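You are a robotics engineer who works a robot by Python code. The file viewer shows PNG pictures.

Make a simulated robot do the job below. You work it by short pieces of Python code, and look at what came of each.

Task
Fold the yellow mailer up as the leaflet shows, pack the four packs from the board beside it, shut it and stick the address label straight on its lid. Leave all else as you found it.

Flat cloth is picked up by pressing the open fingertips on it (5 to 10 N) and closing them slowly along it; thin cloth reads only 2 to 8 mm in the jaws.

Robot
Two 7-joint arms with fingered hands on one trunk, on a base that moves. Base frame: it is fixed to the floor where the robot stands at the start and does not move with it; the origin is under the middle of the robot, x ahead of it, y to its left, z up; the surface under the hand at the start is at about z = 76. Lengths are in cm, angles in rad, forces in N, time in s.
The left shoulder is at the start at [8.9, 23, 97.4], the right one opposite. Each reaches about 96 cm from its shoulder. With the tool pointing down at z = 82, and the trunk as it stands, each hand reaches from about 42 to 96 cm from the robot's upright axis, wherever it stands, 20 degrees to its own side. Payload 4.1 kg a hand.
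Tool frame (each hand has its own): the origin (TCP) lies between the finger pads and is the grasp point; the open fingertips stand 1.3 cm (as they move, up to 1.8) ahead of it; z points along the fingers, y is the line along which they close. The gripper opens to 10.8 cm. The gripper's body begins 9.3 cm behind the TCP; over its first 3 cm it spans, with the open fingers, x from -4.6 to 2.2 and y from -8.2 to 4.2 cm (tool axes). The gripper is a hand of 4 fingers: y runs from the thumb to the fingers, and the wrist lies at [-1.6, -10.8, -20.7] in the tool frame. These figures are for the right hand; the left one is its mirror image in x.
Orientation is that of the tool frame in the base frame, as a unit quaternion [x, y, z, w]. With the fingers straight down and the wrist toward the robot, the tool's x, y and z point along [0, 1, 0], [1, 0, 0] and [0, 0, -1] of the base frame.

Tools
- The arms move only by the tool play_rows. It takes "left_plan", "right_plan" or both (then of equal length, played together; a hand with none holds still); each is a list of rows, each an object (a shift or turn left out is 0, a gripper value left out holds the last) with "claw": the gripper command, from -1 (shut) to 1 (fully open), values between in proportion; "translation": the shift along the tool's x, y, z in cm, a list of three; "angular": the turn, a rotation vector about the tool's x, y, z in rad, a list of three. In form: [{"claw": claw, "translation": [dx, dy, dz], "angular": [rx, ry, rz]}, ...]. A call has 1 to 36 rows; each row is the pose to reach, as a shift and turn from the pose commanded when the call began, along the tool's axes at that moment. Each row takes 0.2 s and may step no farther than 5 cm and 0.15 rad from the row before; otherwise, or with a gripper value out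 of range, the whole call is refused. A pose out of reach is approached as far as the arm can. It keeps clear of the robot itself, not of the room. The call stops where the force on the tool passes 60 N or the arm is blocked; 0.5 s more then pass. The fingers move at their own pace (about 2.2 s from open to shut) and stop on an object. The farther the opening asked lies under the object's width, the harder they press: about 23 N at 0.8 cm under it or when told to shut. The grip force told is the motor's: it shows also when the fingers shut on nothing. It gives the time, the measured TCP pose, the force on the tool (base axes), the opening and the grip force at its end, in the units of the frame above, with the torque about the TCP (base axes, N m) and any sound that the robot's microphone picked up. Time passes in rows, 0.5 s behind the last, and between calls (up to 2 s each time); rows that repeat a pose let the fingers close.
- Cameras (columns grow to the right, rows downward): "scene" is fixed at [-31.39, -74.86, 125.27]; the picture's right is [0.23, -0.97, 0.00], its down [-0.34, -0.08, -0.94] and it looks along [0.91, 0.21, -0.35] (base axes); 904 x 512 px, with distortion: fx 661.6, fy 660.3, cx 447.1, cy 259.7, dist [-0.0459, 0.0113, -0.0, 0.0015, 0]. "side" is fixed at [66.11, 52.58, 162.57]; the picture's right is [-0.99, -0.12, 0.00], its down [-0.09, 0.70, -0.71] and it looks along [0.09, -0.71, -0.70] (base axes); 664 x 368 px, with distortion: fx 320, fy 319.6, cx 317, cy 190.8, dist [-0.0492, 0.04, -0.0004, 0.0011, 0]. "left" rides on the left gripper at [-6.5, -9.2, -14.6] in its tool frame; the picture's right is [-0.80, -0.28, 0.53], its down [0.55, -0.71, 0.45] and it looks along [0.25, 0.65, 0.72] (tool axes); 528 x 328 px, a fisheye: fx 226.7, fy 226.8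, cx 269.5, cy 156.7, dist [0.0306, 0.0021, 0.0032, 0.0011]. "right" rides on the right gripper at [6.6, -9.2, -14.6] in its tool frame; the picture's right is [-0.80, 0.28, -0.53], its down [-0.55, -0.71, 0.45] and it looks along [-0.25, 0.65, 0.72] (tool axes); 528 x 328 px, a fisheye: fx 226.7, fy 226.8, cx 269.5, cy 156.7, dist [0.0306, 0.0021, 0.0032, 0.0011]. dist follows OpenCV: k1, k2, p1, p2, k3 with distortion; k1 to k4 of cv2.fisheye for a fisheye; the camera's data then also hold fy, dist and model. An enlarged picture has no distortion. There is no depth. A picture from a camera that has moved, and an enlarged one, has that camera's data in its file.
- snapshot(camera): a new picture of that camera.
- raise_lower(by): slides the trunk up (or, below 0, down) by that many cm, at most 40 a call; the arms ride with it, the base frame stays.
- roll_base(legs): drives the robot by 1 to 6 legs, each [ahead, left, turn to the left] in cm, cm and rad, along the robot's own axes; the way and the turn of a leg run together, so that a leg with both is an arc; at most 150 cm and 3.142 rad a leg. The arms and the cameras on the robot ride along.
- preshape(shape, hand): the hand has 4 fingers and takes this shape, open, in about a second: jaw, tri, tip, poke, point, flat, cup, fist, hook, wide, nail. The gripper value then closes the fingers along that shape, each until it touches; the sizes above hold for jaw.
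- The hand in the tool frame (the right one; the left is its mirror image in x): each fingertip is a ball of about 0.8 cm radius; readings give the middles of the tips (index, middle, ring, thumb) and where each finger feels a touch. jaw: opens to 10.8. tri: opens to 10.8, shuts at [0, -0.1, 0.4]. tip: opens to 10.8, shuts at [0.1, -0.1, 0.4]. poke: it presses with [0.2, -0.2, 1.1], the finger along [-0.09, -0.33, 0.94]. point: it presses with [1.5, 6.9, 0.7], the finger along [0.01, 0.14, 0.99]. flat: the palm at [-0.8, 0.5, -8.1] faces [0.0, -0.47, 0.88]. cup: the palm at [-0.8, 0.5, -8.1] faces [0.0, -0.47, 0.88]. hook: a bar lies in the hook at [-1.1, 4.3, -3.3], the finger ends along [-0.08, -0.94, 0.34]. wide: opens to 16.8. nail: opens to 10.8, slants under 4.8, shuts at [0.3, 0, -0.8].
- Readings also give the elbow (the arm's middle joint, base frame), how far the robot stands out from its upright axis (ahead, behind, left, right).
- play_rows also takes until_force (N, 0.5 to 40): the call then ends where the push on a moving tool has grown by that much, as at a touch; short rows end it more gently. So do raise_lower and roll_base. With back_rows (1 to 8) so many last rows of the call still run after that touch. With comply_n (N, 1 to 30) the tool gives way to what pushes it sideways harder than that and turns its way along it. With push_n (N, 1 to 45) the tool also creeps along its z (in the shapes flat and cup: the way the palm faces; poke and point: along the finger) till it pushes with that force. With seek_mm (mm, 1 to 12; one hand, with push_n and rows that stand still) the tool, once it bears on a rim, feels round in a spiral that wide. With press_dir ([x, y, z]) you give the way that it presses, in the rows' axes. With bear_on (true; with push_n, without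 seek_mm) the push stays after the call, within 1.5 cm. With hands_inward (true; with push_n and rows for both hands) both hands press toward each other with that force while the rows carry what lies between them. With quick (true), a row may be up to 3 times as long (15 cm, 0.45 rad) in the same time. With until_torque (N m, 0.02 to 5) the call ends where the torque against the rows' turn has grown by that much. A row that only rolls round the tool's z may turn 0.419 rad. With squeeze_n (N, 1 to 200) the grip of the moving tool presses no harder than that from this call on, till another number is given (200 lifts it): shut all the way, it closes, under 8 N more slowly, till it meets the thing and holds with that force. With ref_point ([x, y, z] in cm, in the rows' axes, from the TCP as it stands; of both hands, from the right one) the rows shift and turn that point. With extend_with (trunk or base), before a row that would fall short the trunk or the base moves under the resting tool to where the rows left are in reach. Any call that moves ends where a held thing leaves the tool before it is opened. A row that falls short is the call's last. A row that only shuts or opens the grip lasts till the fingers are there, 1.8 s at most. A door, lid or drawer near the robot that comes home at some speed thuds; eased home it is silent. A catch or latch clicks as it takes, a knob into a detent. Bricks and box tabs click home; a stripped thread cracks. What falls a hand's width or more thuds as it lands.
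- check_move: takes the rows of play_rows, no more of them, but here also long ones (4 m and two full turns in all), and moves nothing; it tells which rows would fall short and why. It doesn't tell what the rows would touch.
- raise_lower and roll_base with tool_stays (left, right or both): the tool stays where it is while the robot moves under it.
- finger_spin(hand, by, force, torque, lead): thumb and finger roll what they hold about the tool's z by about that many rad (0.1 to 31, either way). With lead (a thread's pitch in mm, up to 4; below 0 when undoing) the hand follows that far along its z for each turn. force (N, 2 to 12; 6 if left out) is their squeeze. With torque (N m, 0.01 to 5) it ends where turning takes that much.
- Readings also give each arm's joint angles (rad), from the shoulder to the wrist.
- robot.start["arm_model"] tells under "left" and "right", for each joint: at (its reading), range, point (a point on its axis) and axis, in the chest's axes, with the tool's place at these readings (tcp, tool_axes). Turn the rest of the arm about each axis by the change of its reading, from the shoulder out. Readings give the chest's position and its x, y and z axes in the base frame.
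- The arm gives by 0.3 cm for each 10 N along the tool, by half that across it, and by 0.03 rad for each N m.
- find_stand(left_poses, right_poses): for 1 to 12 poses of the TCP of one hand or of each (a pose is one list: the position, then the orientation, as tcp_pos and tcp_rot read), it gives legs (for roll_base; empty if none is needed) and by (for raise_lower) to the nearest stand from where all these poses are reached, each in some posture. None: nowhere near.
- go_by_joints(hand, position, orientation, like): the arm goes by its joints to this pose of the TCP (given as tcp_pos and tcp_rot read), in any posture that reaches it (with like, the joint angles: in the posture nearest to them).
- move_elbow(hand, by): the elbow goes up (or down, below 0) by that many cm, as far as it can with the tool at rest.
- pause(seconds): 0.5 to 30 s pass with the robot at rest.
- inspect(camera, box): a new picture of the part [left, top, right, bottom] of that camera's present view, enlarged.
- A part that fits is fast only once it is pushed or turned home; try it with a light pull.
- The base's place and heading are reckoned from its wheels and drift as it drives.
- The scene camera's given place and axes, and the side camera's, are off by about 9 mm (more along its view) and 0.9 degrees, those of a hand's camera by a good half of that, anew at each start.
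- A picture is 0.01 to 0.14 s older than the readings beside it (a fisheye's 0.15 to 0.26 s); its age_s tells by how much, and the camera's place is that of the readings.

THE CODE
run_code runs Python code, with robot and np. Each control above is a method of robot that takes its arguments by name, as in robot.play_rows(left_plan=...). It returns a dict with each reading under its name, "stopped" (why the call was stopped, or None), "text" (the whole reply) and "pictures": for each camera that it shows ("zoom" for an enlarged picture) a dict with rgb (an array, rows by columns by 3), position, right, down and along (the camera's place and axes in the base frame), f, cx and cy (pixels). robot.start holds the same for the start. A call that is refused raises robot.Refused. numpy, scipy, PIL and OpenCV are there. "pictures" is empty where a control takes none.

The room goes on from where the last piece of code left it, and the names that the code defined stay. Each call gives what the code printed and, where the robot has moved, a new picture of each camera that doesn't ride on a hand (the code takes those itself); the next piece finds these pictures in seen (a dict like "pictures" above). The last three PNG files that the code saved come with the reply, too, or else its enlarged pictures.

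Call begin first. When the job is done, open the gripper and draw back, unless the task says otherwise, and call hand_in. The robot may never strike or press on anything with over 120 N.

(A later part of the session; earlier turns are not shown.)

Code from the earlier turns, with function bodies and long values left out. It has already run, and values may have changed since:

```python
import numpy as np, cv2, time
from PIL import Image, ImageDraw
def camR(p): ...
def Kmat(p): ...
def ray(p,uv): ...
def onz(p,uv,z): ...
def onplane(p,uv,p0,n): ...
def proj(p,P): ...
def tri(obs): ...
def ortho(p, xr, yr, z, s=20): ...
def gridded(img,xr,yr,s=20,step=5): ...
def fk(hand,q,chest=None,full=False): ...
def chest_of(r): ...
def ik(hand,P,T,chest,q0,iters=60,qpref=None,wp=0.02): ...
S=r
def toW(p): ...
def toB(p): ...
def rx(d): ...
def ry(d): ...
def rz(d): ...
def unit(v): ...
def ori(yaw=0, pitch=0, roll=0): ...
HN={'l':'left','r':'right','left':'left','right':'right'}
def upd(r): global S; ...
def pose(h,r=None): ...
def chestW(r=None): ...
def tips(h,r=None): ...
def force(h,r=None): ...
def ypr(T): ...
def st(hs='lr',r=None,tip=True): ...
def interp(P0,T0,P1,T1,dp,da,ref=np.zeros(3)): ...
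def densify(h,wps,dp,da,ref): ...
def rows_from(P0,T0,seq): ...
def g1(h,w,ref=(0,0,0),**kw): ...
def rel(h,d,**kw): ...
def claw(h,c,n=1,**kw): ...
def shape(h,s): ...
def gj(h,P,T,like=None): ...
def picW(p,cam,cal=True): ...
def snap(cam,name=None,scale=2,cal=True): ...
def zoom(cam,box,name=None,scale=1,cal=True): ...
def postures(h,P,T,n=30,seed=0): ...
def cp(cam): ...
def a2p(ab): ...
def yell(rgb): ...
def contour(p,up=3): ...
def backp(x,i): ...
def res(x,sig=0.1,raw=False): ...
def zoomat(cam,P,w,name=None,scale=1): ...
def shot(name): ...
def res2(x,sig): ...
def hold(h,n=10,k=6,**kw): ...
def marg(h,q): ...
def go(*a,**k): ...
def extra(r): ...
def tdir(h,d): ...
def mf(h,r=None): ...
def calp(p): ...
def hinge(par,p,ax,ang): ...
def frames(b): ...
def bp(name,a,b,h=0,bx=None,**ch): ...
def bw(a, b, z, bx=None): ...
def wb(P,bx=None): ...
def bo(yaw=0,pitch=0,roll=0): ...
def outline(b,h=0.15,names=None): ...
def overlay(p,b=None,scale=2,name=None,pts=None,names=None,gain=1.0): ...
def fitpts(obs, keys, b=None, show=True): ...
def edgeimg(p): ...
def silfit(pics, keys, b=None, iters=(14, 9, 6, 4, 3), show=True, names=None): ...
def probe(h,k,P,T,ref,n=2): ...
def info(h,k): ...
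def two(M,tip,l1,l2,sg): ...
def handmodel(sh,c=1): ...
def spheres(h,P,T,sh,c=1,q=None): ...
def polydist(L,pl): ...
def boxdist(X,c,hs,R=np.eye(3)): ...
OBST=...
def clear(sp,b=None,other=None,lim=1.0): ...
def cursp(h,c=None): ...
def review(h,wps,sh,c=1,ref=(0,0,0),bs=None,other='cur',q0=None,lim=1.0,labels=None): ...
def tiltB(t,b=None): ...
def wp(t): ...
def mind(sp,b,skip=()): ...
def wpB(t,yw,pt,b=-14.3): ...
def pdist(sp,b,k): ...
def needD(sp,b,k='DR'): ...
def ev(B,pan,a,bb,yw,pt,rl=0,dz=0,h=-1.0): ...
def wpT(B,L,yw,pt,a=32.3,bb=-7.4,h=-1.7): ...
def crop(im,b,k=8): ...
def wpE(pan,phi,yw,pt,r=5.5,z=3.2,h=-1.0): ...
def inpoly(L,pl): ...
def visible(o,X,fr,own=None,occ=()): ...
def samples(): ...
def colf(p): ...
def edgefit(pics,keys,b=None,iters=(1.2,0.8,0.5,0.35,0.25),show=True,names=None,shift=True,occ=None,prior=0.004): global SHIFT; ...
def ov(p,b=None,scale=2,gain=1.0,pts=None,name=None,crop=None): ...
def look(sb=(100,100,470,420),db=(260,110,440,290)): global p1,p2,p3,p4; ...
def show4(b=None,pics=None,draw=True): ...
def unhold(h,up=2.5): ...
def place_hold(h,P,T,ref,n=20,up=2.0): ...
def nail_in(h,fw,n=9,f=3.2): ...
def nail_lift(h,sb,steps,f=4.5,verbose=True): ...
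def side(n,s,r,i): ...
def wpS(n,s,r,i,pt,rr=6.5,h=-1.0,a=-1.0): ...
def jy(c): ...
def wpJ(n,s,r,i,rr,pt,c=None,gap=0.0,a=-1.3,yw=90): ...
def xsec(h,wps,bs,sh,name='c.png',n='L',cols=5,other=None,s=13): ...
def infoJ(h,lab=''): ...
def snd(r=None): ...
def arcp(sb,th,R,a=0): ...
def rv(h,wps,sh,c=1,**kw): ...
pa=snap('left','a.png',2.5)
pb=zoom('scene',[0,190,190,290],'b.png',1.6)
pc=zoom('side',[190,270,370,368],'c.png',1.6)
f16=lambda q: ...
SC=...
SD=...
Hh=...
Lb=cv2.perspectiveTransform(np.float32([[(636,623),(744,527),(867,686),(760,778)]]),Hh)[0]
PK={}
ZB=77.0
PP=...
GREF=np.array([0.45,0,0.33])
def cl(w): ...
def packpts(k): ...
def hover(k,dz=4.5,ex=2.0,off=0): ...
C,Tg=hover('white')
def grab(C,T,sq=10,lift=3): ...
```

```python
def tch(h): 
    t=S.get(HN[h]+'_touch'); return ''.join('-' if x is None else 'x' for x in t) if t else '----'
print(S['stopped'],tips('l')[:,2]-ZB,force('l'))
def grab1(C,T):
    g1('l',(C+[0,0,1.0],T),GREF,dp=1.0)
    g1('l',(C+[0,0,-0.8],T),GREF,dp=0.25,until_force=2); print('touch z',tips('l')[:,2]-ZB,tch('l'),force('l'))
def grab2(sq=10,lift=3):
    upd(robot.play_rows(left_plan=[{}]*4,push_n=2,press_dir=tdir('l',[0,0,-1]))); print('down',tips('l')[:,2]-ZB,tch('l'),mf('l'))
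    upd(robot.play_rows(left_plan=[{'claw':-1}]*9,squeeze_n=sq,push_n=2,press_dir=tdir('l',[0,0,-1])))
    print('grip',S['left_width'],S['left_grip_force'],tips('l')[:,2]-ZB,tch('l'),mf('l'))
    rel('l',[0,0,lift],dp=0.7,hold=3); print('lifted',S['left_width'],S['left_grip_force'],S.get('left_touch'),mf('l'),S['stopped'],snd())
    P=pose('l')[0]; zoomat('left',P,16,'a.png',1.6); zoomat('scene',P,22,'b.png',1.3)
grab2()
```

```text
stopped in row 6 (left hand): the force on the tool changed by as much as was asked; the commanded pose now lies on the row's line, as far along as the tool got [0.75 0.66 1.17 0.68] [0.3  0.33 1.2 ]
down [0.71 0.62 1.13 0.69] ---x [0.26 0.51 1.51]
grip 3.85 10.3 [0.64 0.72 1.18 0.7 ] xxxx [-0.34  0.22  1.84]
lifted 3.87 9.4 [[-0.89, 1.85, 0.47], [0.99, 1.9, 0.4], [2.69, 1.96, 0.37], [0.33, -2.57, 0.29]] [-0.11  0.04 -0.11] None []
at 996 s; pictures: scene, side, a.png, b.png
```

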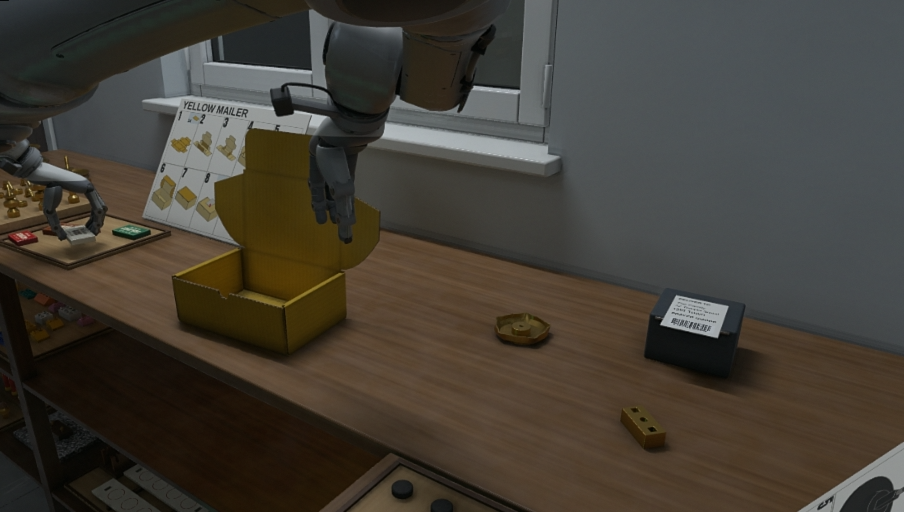

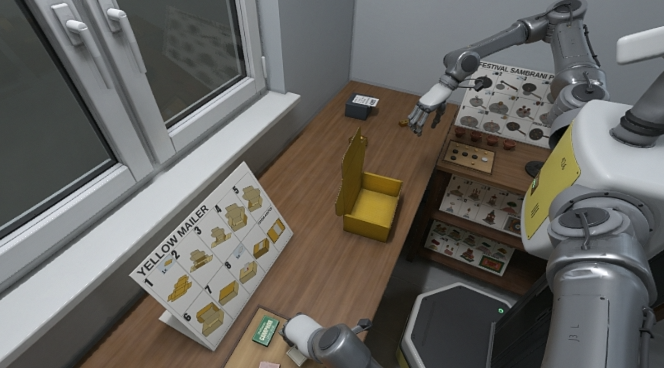

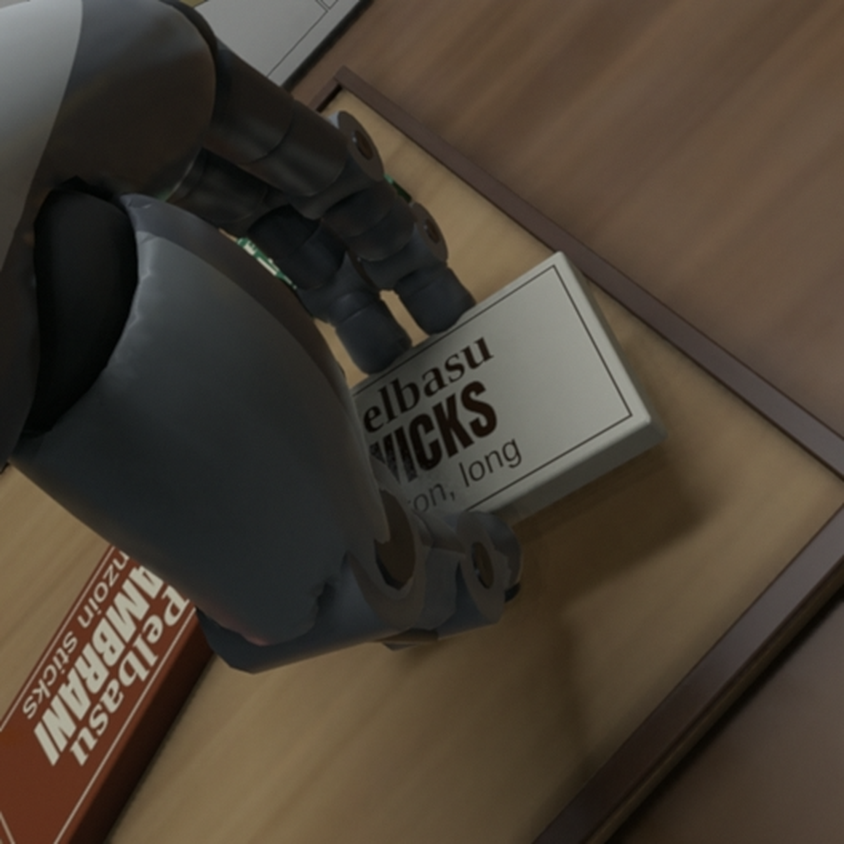

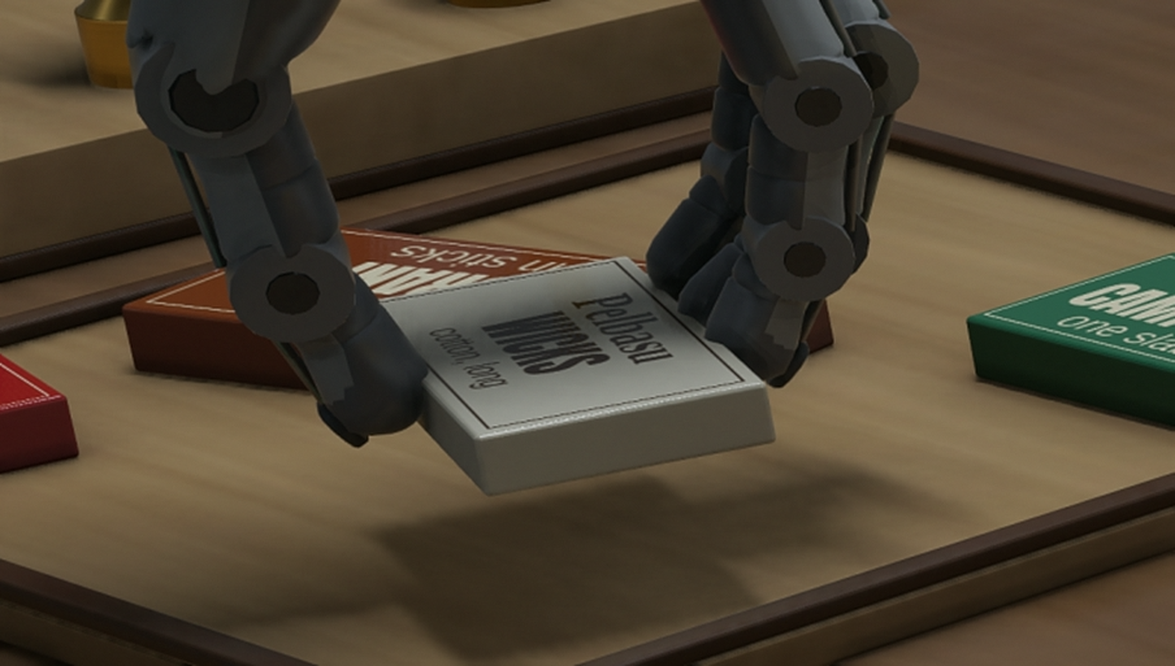

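```python
def carry(bb,aa=-0.2,z0=0.3,w=4.4):
    P,T=pose('l'); C=P+T@GREF; Tb=bo(-90,1)
    W=[(np.r_[C[:2],87.5],T),(np.array([60,32,89.]),ori(-48,1)),(bw(aa,bb+6,13),Tb),(bw(aa,bb,12),Tb)]
    if not rv('l',W+[(bw(aa,bb,z0+0.8),Tb)],'jaw',cl(w+1),ref=GREF,lim=1.2): return
    g1('l',W,GREF,dp=2.2,da=0.09,hold=2); print('over',S['left_width'],tch('l'),S['stopped'])
    g1('l',(bw(aa,bb,z0+2.0),Tb),GREF,dp=1.0,until_force=3); print(S['stopped'])
    if S['stopped']: return
    g1('l',(bw(aa,bb,z0-0.1),Tb),GREF,dp=0.25,until_force=2); print('set',wb(tips('l')),force('l'),S['stopped'] is not None)
def letgo(w):
    claw('l',cl(w+0.5),4); print('open',S['left_width'],tch('l'),mf('l'))
    rel('l',[0,0,3],dp=0.6); print(tch('l'),force('l')); rel('l',[0,0,9],dp=1.5,hold=2); print(snd())
    zoomat('left',bw(0,0,0.5),24,'a.png',1.6); zoomat('side',bw(0,0,3),42,'b.png',1.6)
carry(3.4)
zoomat('left',bw(0,2,0.5),24,'a.png',1.6);
```

```text
0 ok m0.38 j4 q6 -0.3 ez126 
1 ok m0.22 j4 q6 -0.5 ez124 
2 ok m0.29 j4 q6 -0.8 ez114 
3 ok m0.37 j4 q6 -0.8 ez111 
4 ok m0.52 j4 q6 -0.8 ez103 base:th3 -0.0,idx3 -0.0 | table:th3 0.3,idx3 0.3
over 3.94 xxxx None
None
set [[-1.63  0.82  1.14]
 [ 0.31  0.83  1.18]
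 [ 1.89  0.78  1.61]
 [-0.33  6.33  1.12]] [-0.22 -0.83  0.3 ] True
at 1010 s; pictures: scene, side, a.png
```

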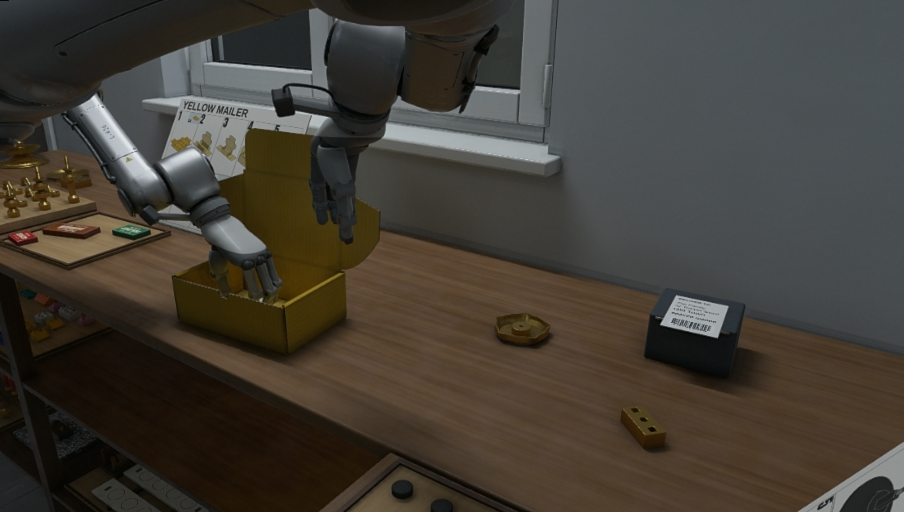

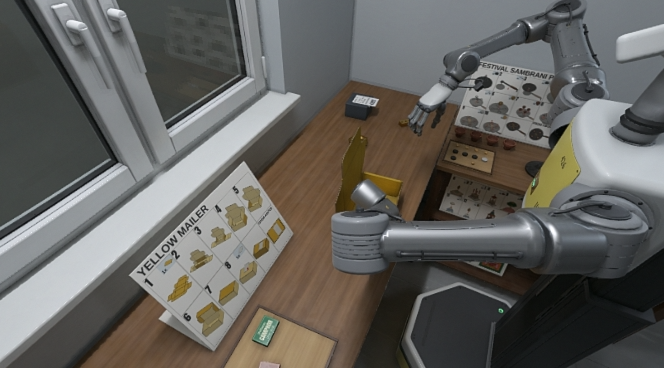

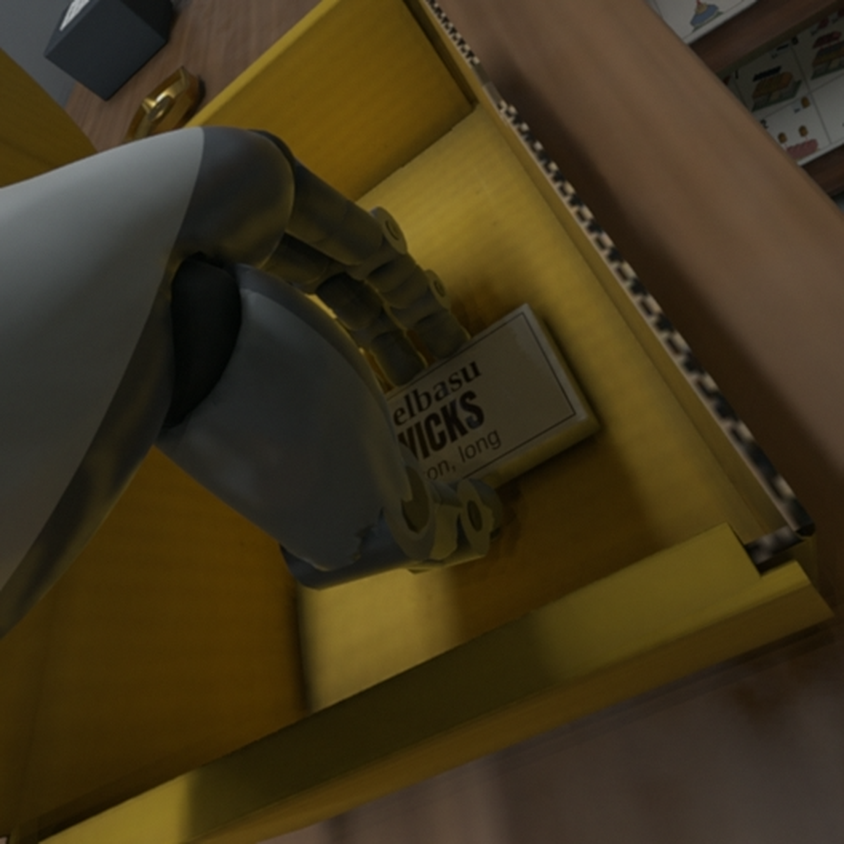

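```python
rel('l',[0,0,0.05]); letgo(4.4)
def back():
    W=[(bw(-0.5,12,13.5),bo(-85,1)),(np.array([60,32,90.]),ori(-45,1))]
    if rv('l',W,'jaw',0.3,ref=GREF,lim=1.5): g1('l',W,GREF,dp=3)
back()
Image.open('a.png').save('c.png')
C,Tg=hover('brown')
```

```text
open 4.89 ---- [0.04 0.18 0.15]
---- [ 0.29 -0.21 -0.6 ]
[]
0 ok m0.23 j4 q6 -0.5 ez124 
1 ok m0.19 j4 q6 -0.5 ez124 
0 ok m0.57 j4 q6 -0.6 ez125 brass:ring2 0.2,ring3 0.3
1 ok m0.68 j4 q6 -0.5 ez120 board:th3 1.0,idx3 1.0 | brass:ring1 -0.2,ring2 -0.2
2 ok m0.76 j4 q6 -0.5 ez117 table:th3 0.9,idx3 0.9 | board:th3 -1.9,idx3 -1.8 | brass:ring1 -0.2,ring2 -0.2
at 1023 s; pictures: scene, side, c.png, a.png, b.png
```

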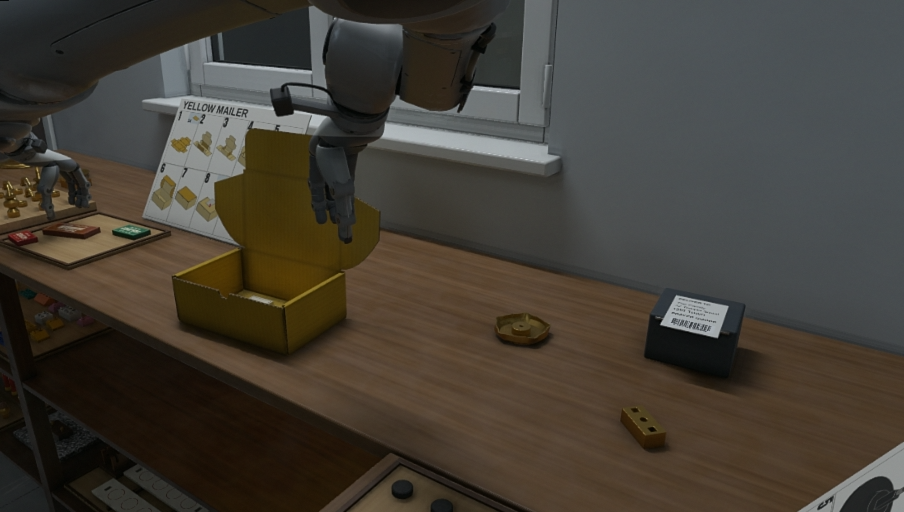

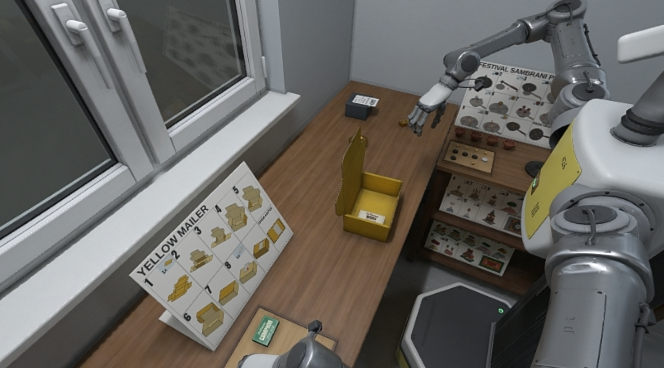

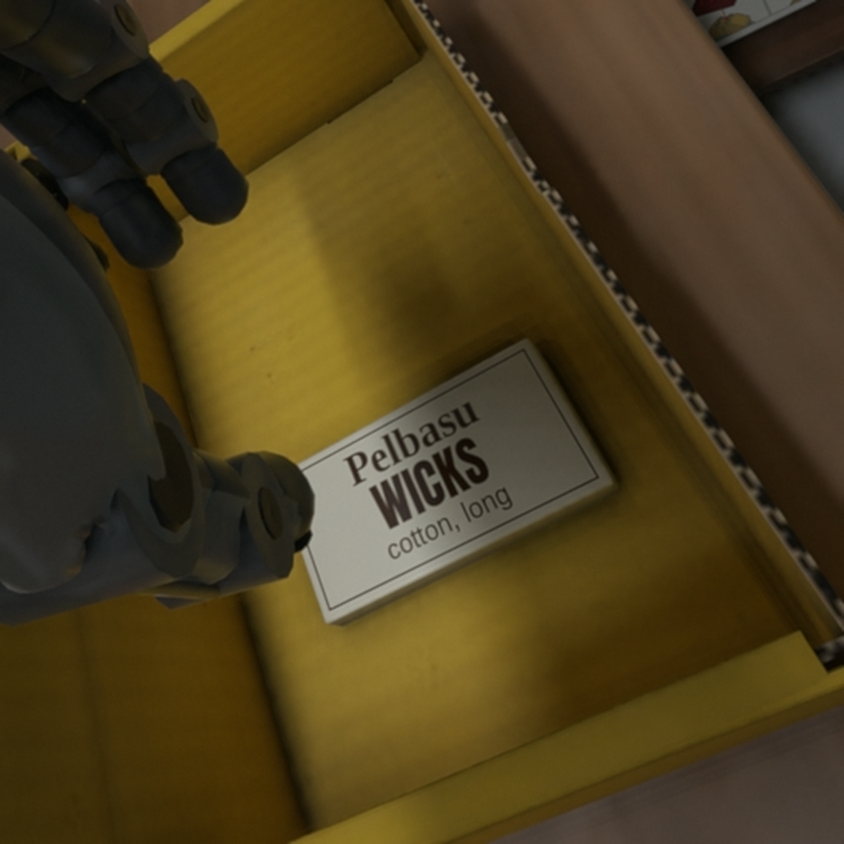

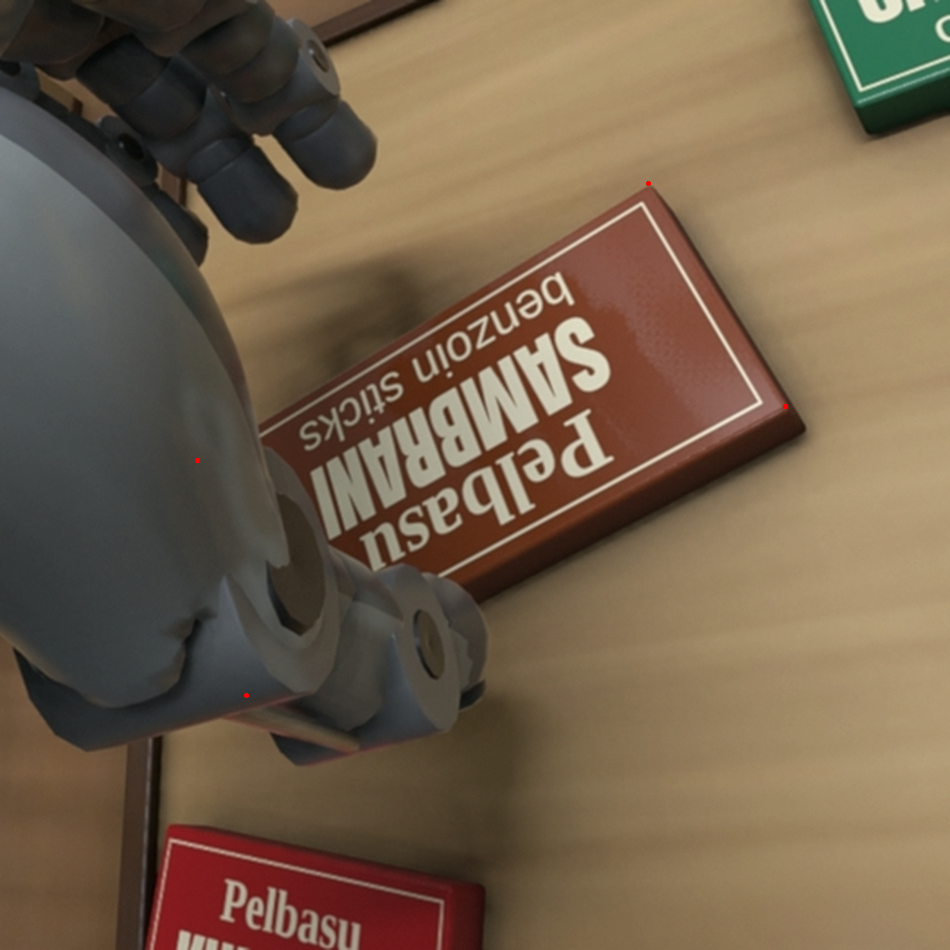

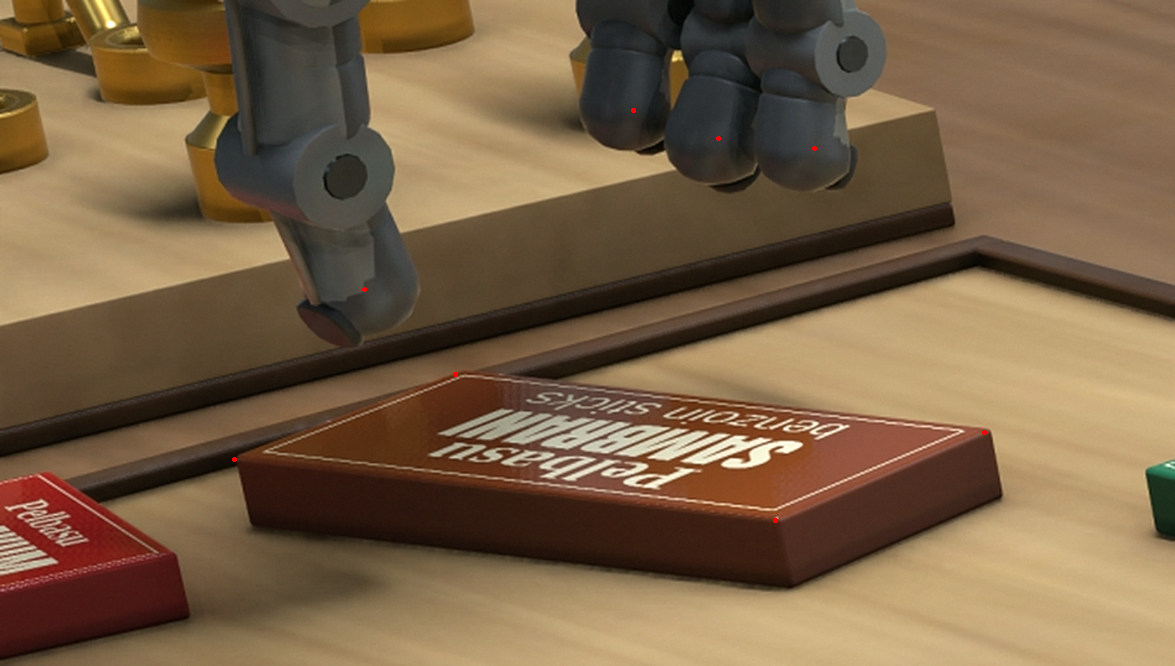

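```python
print(OBST.get('brass')); OBST.pop('brass',None)
grab1(C,Tg); grab2()
```

```text
((68, 95, 84), (22, 28, 9))
touch z [0.7  0.68 1.08 0.67] ---x [ 1.02 -0.15  0.  ]
down [0.68 0.66 1.05 0.67] -x-x [ 0.28 -0.09  2.09]
grip 4.32 9.6 [0.65 0.66 1.13 0.71] xxxx [-0.54  0.03  2.2 ]
lifted 4.28 10.4 [[-0.95, 2.15, 0.42], [1.05, 2.18, 0.4], [2.67, 2.22, -0.09], [0.29, -2.83, 0.32]] [ 0.    0.19 -0.15] None []
at 1031 s; pictures: scene, side, a.png, b.png
```

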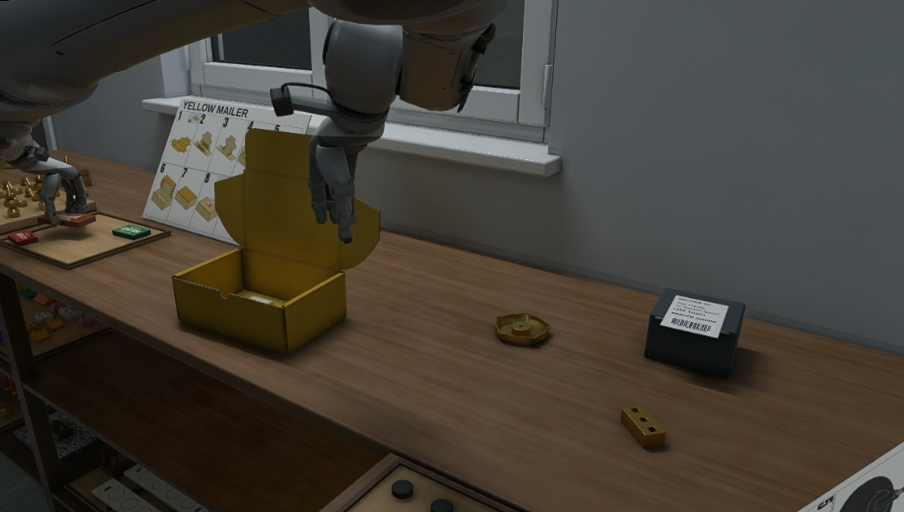

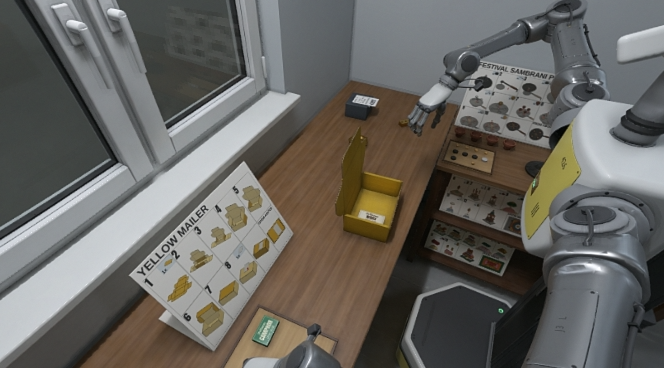

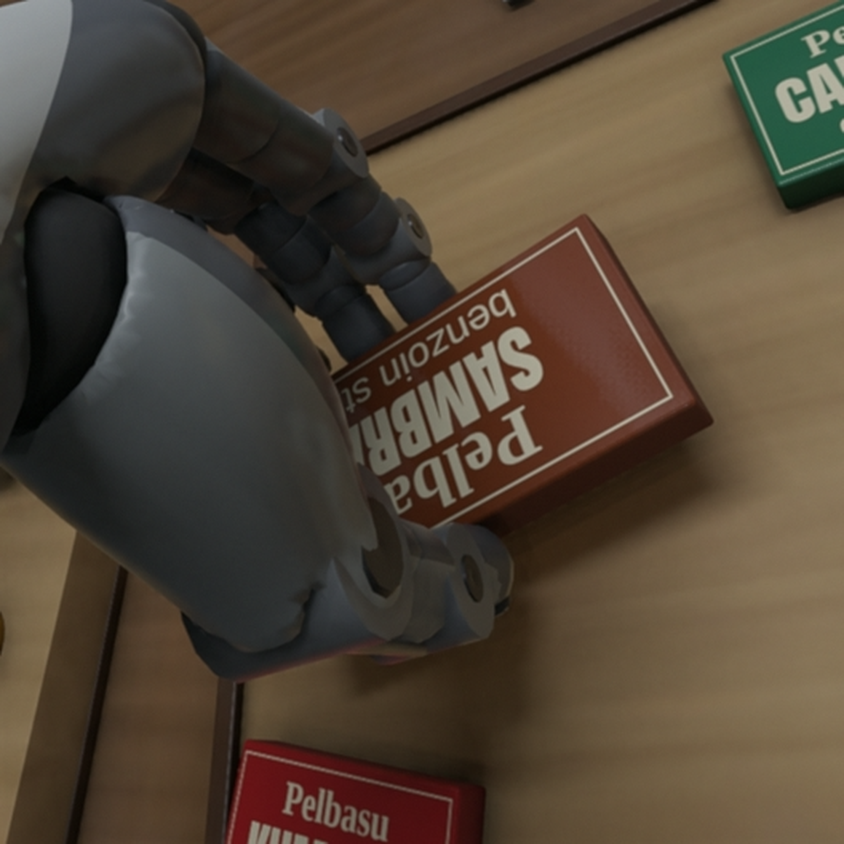

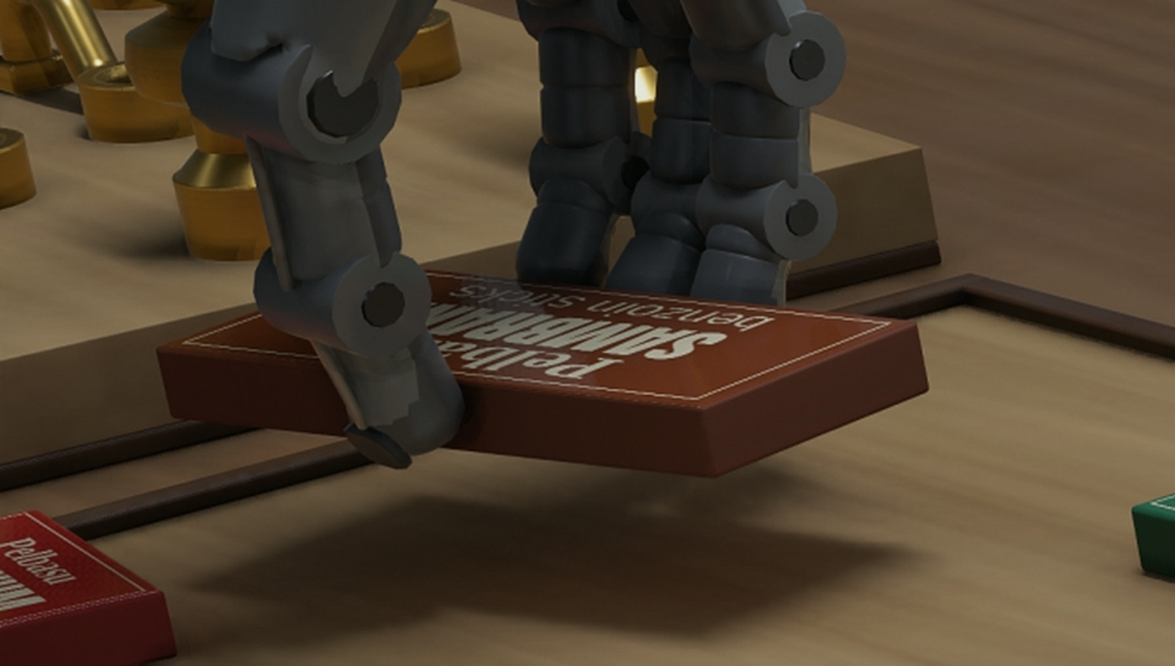

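```python
carry(-3.2,aa=0.3,w=4.6)
zoomat('left',bw(0,-1,0.5),24,'a.png',1.6);
```

```text
0 ok m0.60 j4 q6 -0.5 ez125 
1 ok m0.21 j4 q6 -0.5 ez123 
2 ok m0.39 j4 q6 -0.9 ez111 
3 ok m0.50 j4 q6 -0.9 ez109 
4 ok m0.64 j4 q6 -0.8 ez102 base:th3 -0.0,idx3 -0.0 | EBR:mid2 0.8,mid1 0.8 | SR:mid2 1.2,mid1 1.2 | IR:mid2 0.5,mid1 0.5 | table:th3 0.3,idx3 0.3
over 4.3 xxxx None
None
set [[-0.92 -5.77  1.16]
 [ 1.09 -5.87  1.15]
 [ 2.71 -5.95  1.54]
 [ 0.3   0.34  1.11]] [0.12 0.26 0.6 ] True
at 1047 s; pictures: scene, side, a.png
```

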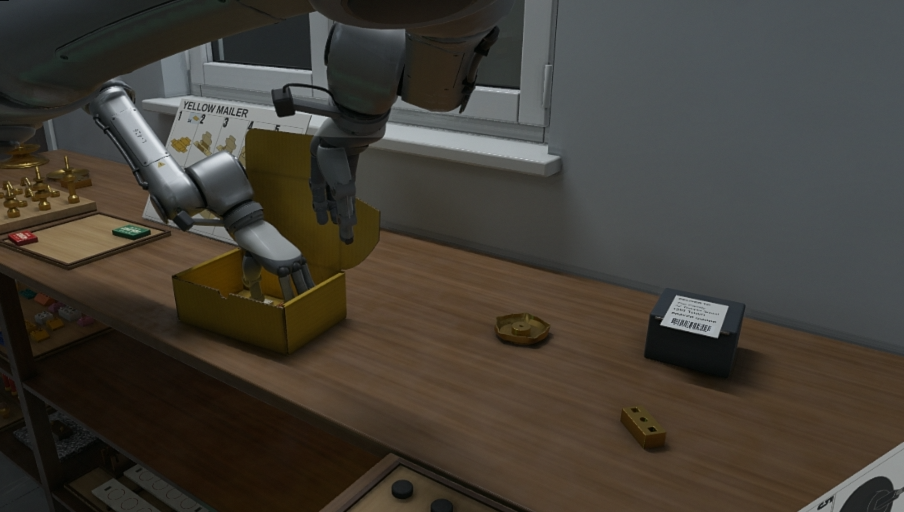

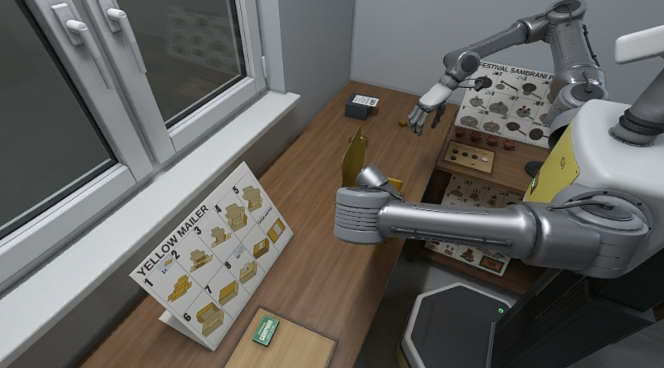

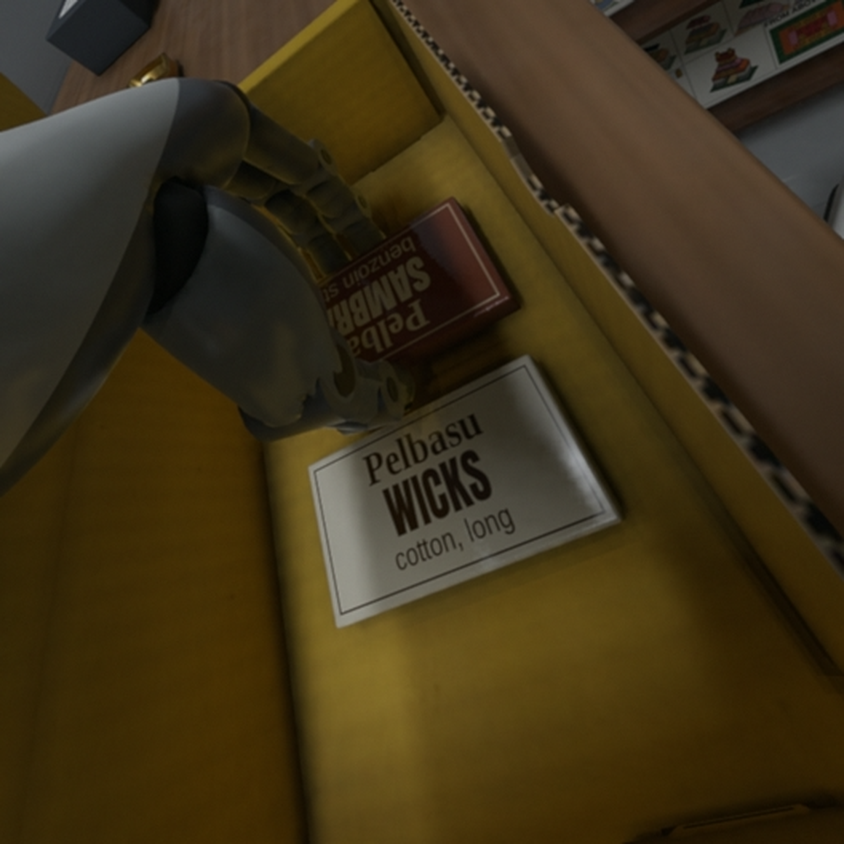

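```python
rel('l',[0,0,0.05]); letgo(4.7)
pin=snap('left')
back()
Image.open('a.png').save('c.png')
C,Tg=hover('green',ex=1.5)
```

```text
open 5.25 ---- [ 0.   -0.03 -0.11]
---- [ 1.15 -0.21  0.4 ]
[]
0 ok m0.22 j4 q6 -0.5 ez122 
1 ok m0.19 j4 q6 -0.5 ez123 
0 ok m0.57 j4 q6 -0.7 ez122 
1 ok m0.66 j4 q6 -0.6 ez117 board:th3 1.0,idx3 1.0
2 ok m0.74 j4 q6 -0.6 ez113 table:th3 0.9,idx3 0.9 | board:th3 -1.9,idx3 -1.8
at 1059 s; pictures: scene, side, c.png, a.png, b.png
```

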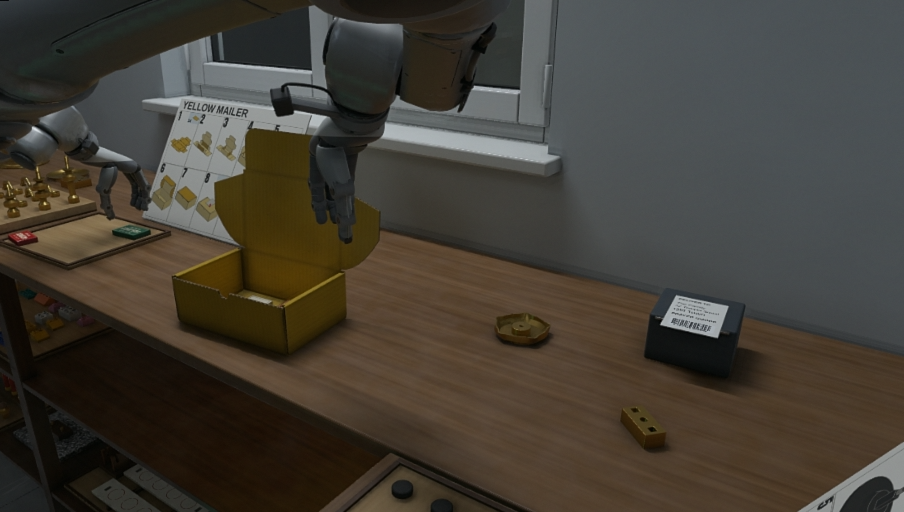

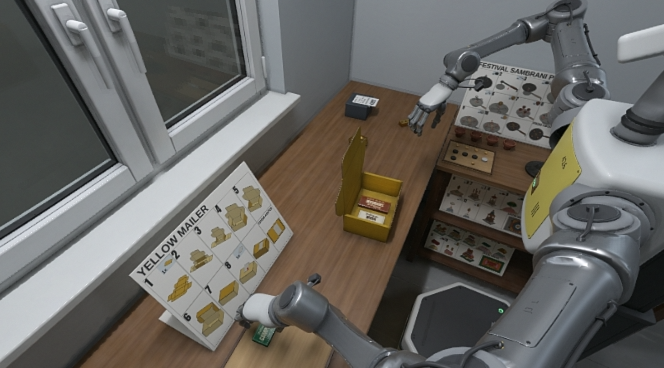

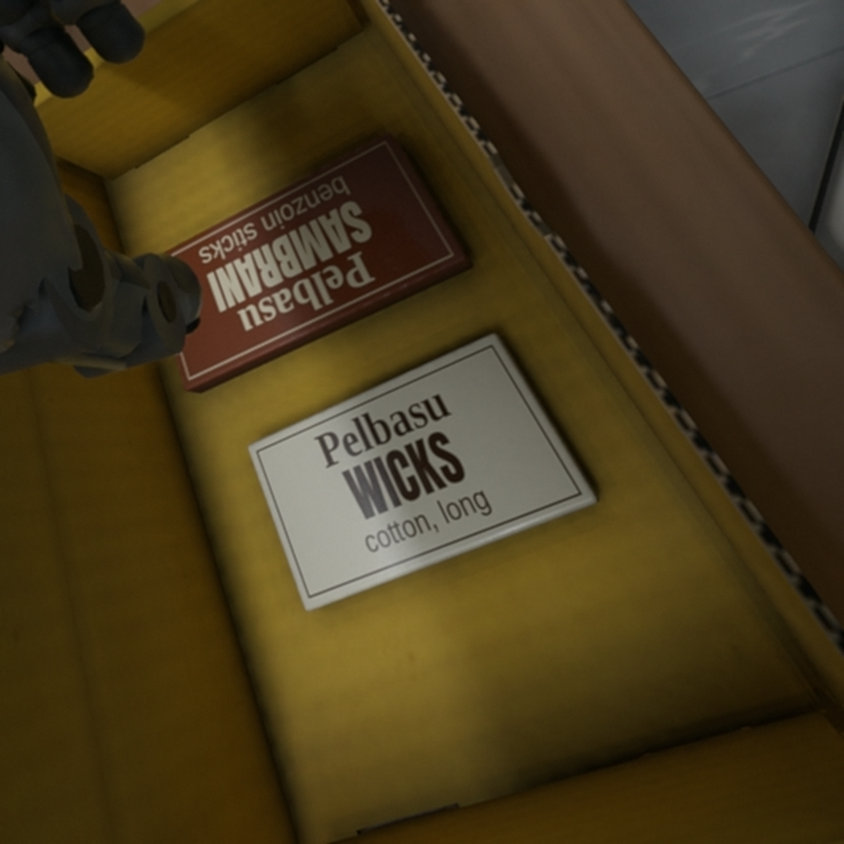

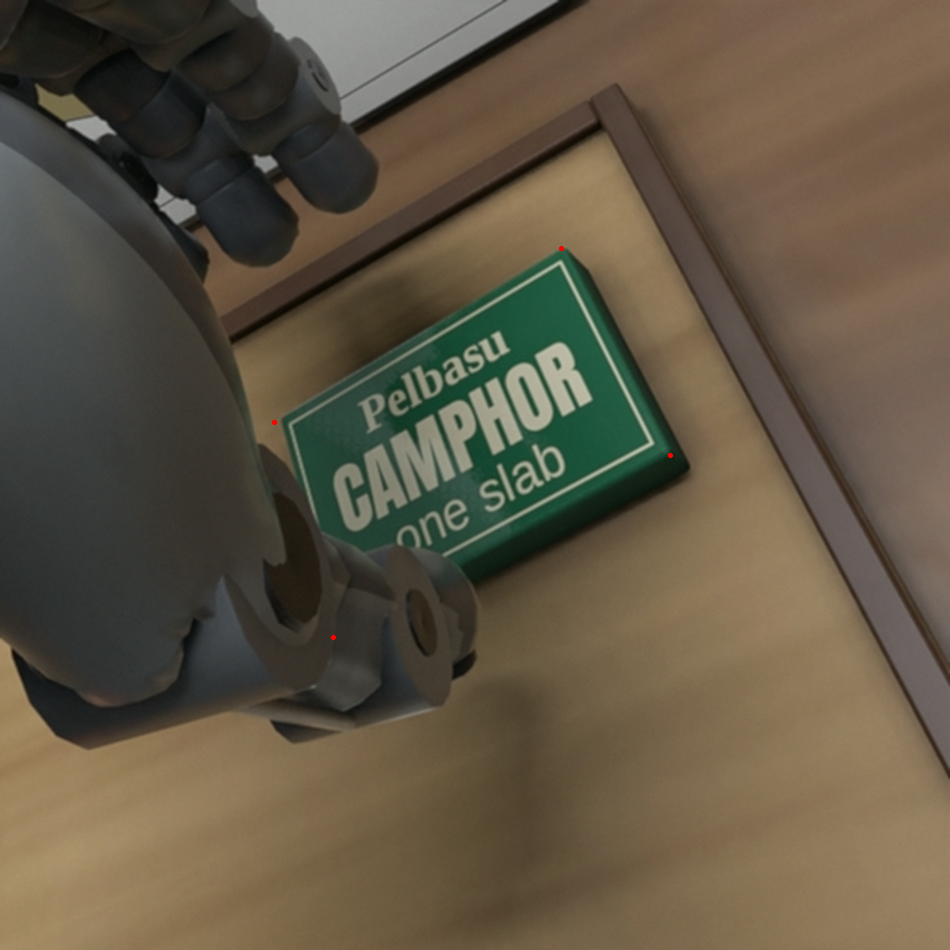

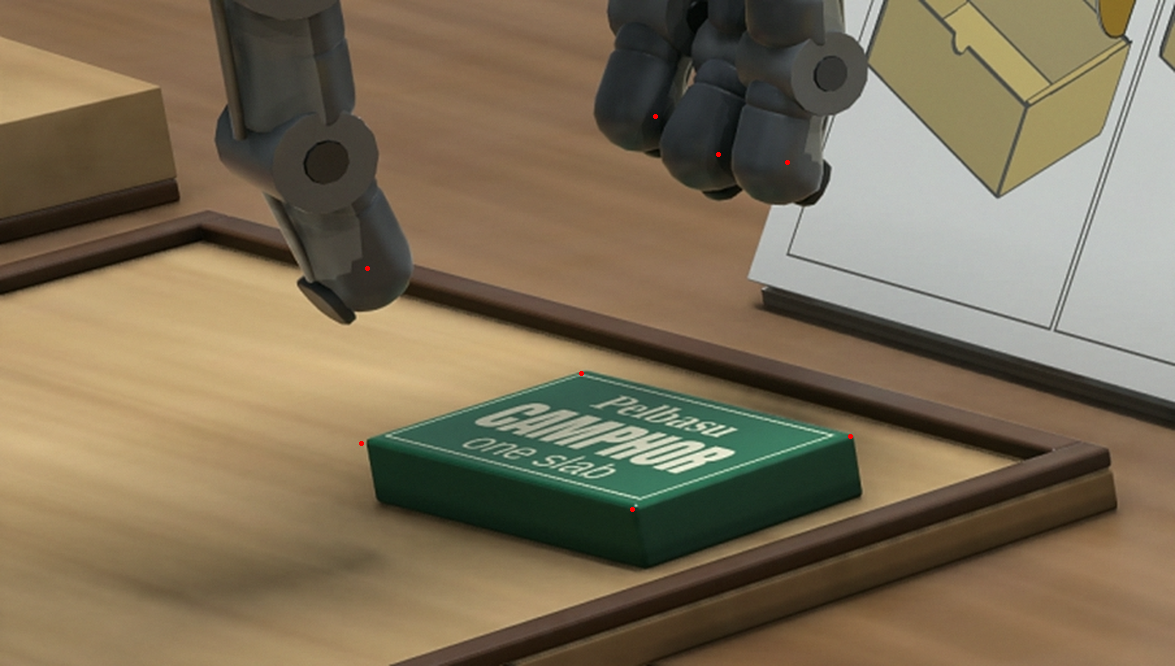

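```python
grab1(C,Tg); grab2()
if 3.6<S['left_width']<4.4 and tch('l').count('x')>=3:
    carry(3.4,aa=-0.1,z0=1.25)
    zoomat('left',bw(0,2,1.5),22,'a.png',1.6);
```

```text
touch z [0.87 0.73 1.15 0.85] ---x [-0.2  -1.46  0.7 ]
down [0.72 0.58 0.99 0.64] ---x [0.11 0.21 2.31]
grip 3.89 10.0 [0.63 0.67 1.09 0.62] xxxx [0.16 0.46 2.13]
lifted 3.89 9.2 [[-0.86, 2.0, 0.41], [0.86, 1.87, 0.42], [2.68, 1.92, 0.21], [0.24, -2.63, 0.26]] [-0.29  0.16 -0.25] None []
0 ok m0.60 j4 q6 -0.6 ez122 
1 ok m0.22 j4 q6 -0.5 ez123 
2 ok m0.29 j4 q6 -0.8 ez114 
3 ok m0.38 j4 q6 -0.9 ez111 
4 ok m0.50 j4 q6 -0.8 ez104 base:th3 0.9,idx3 0.9
over 3.79 xxxx None
None
set [[-1.46  1.06  2.25]
 [ 0.34  1.02  2.28]
 [ 2.1   1.2   2.57]
 [-0.32  6.71  2.43]] [0.27 0.42 0.2 ] True
at 1082 s; pictures: scene, side, b.png, a.png
```

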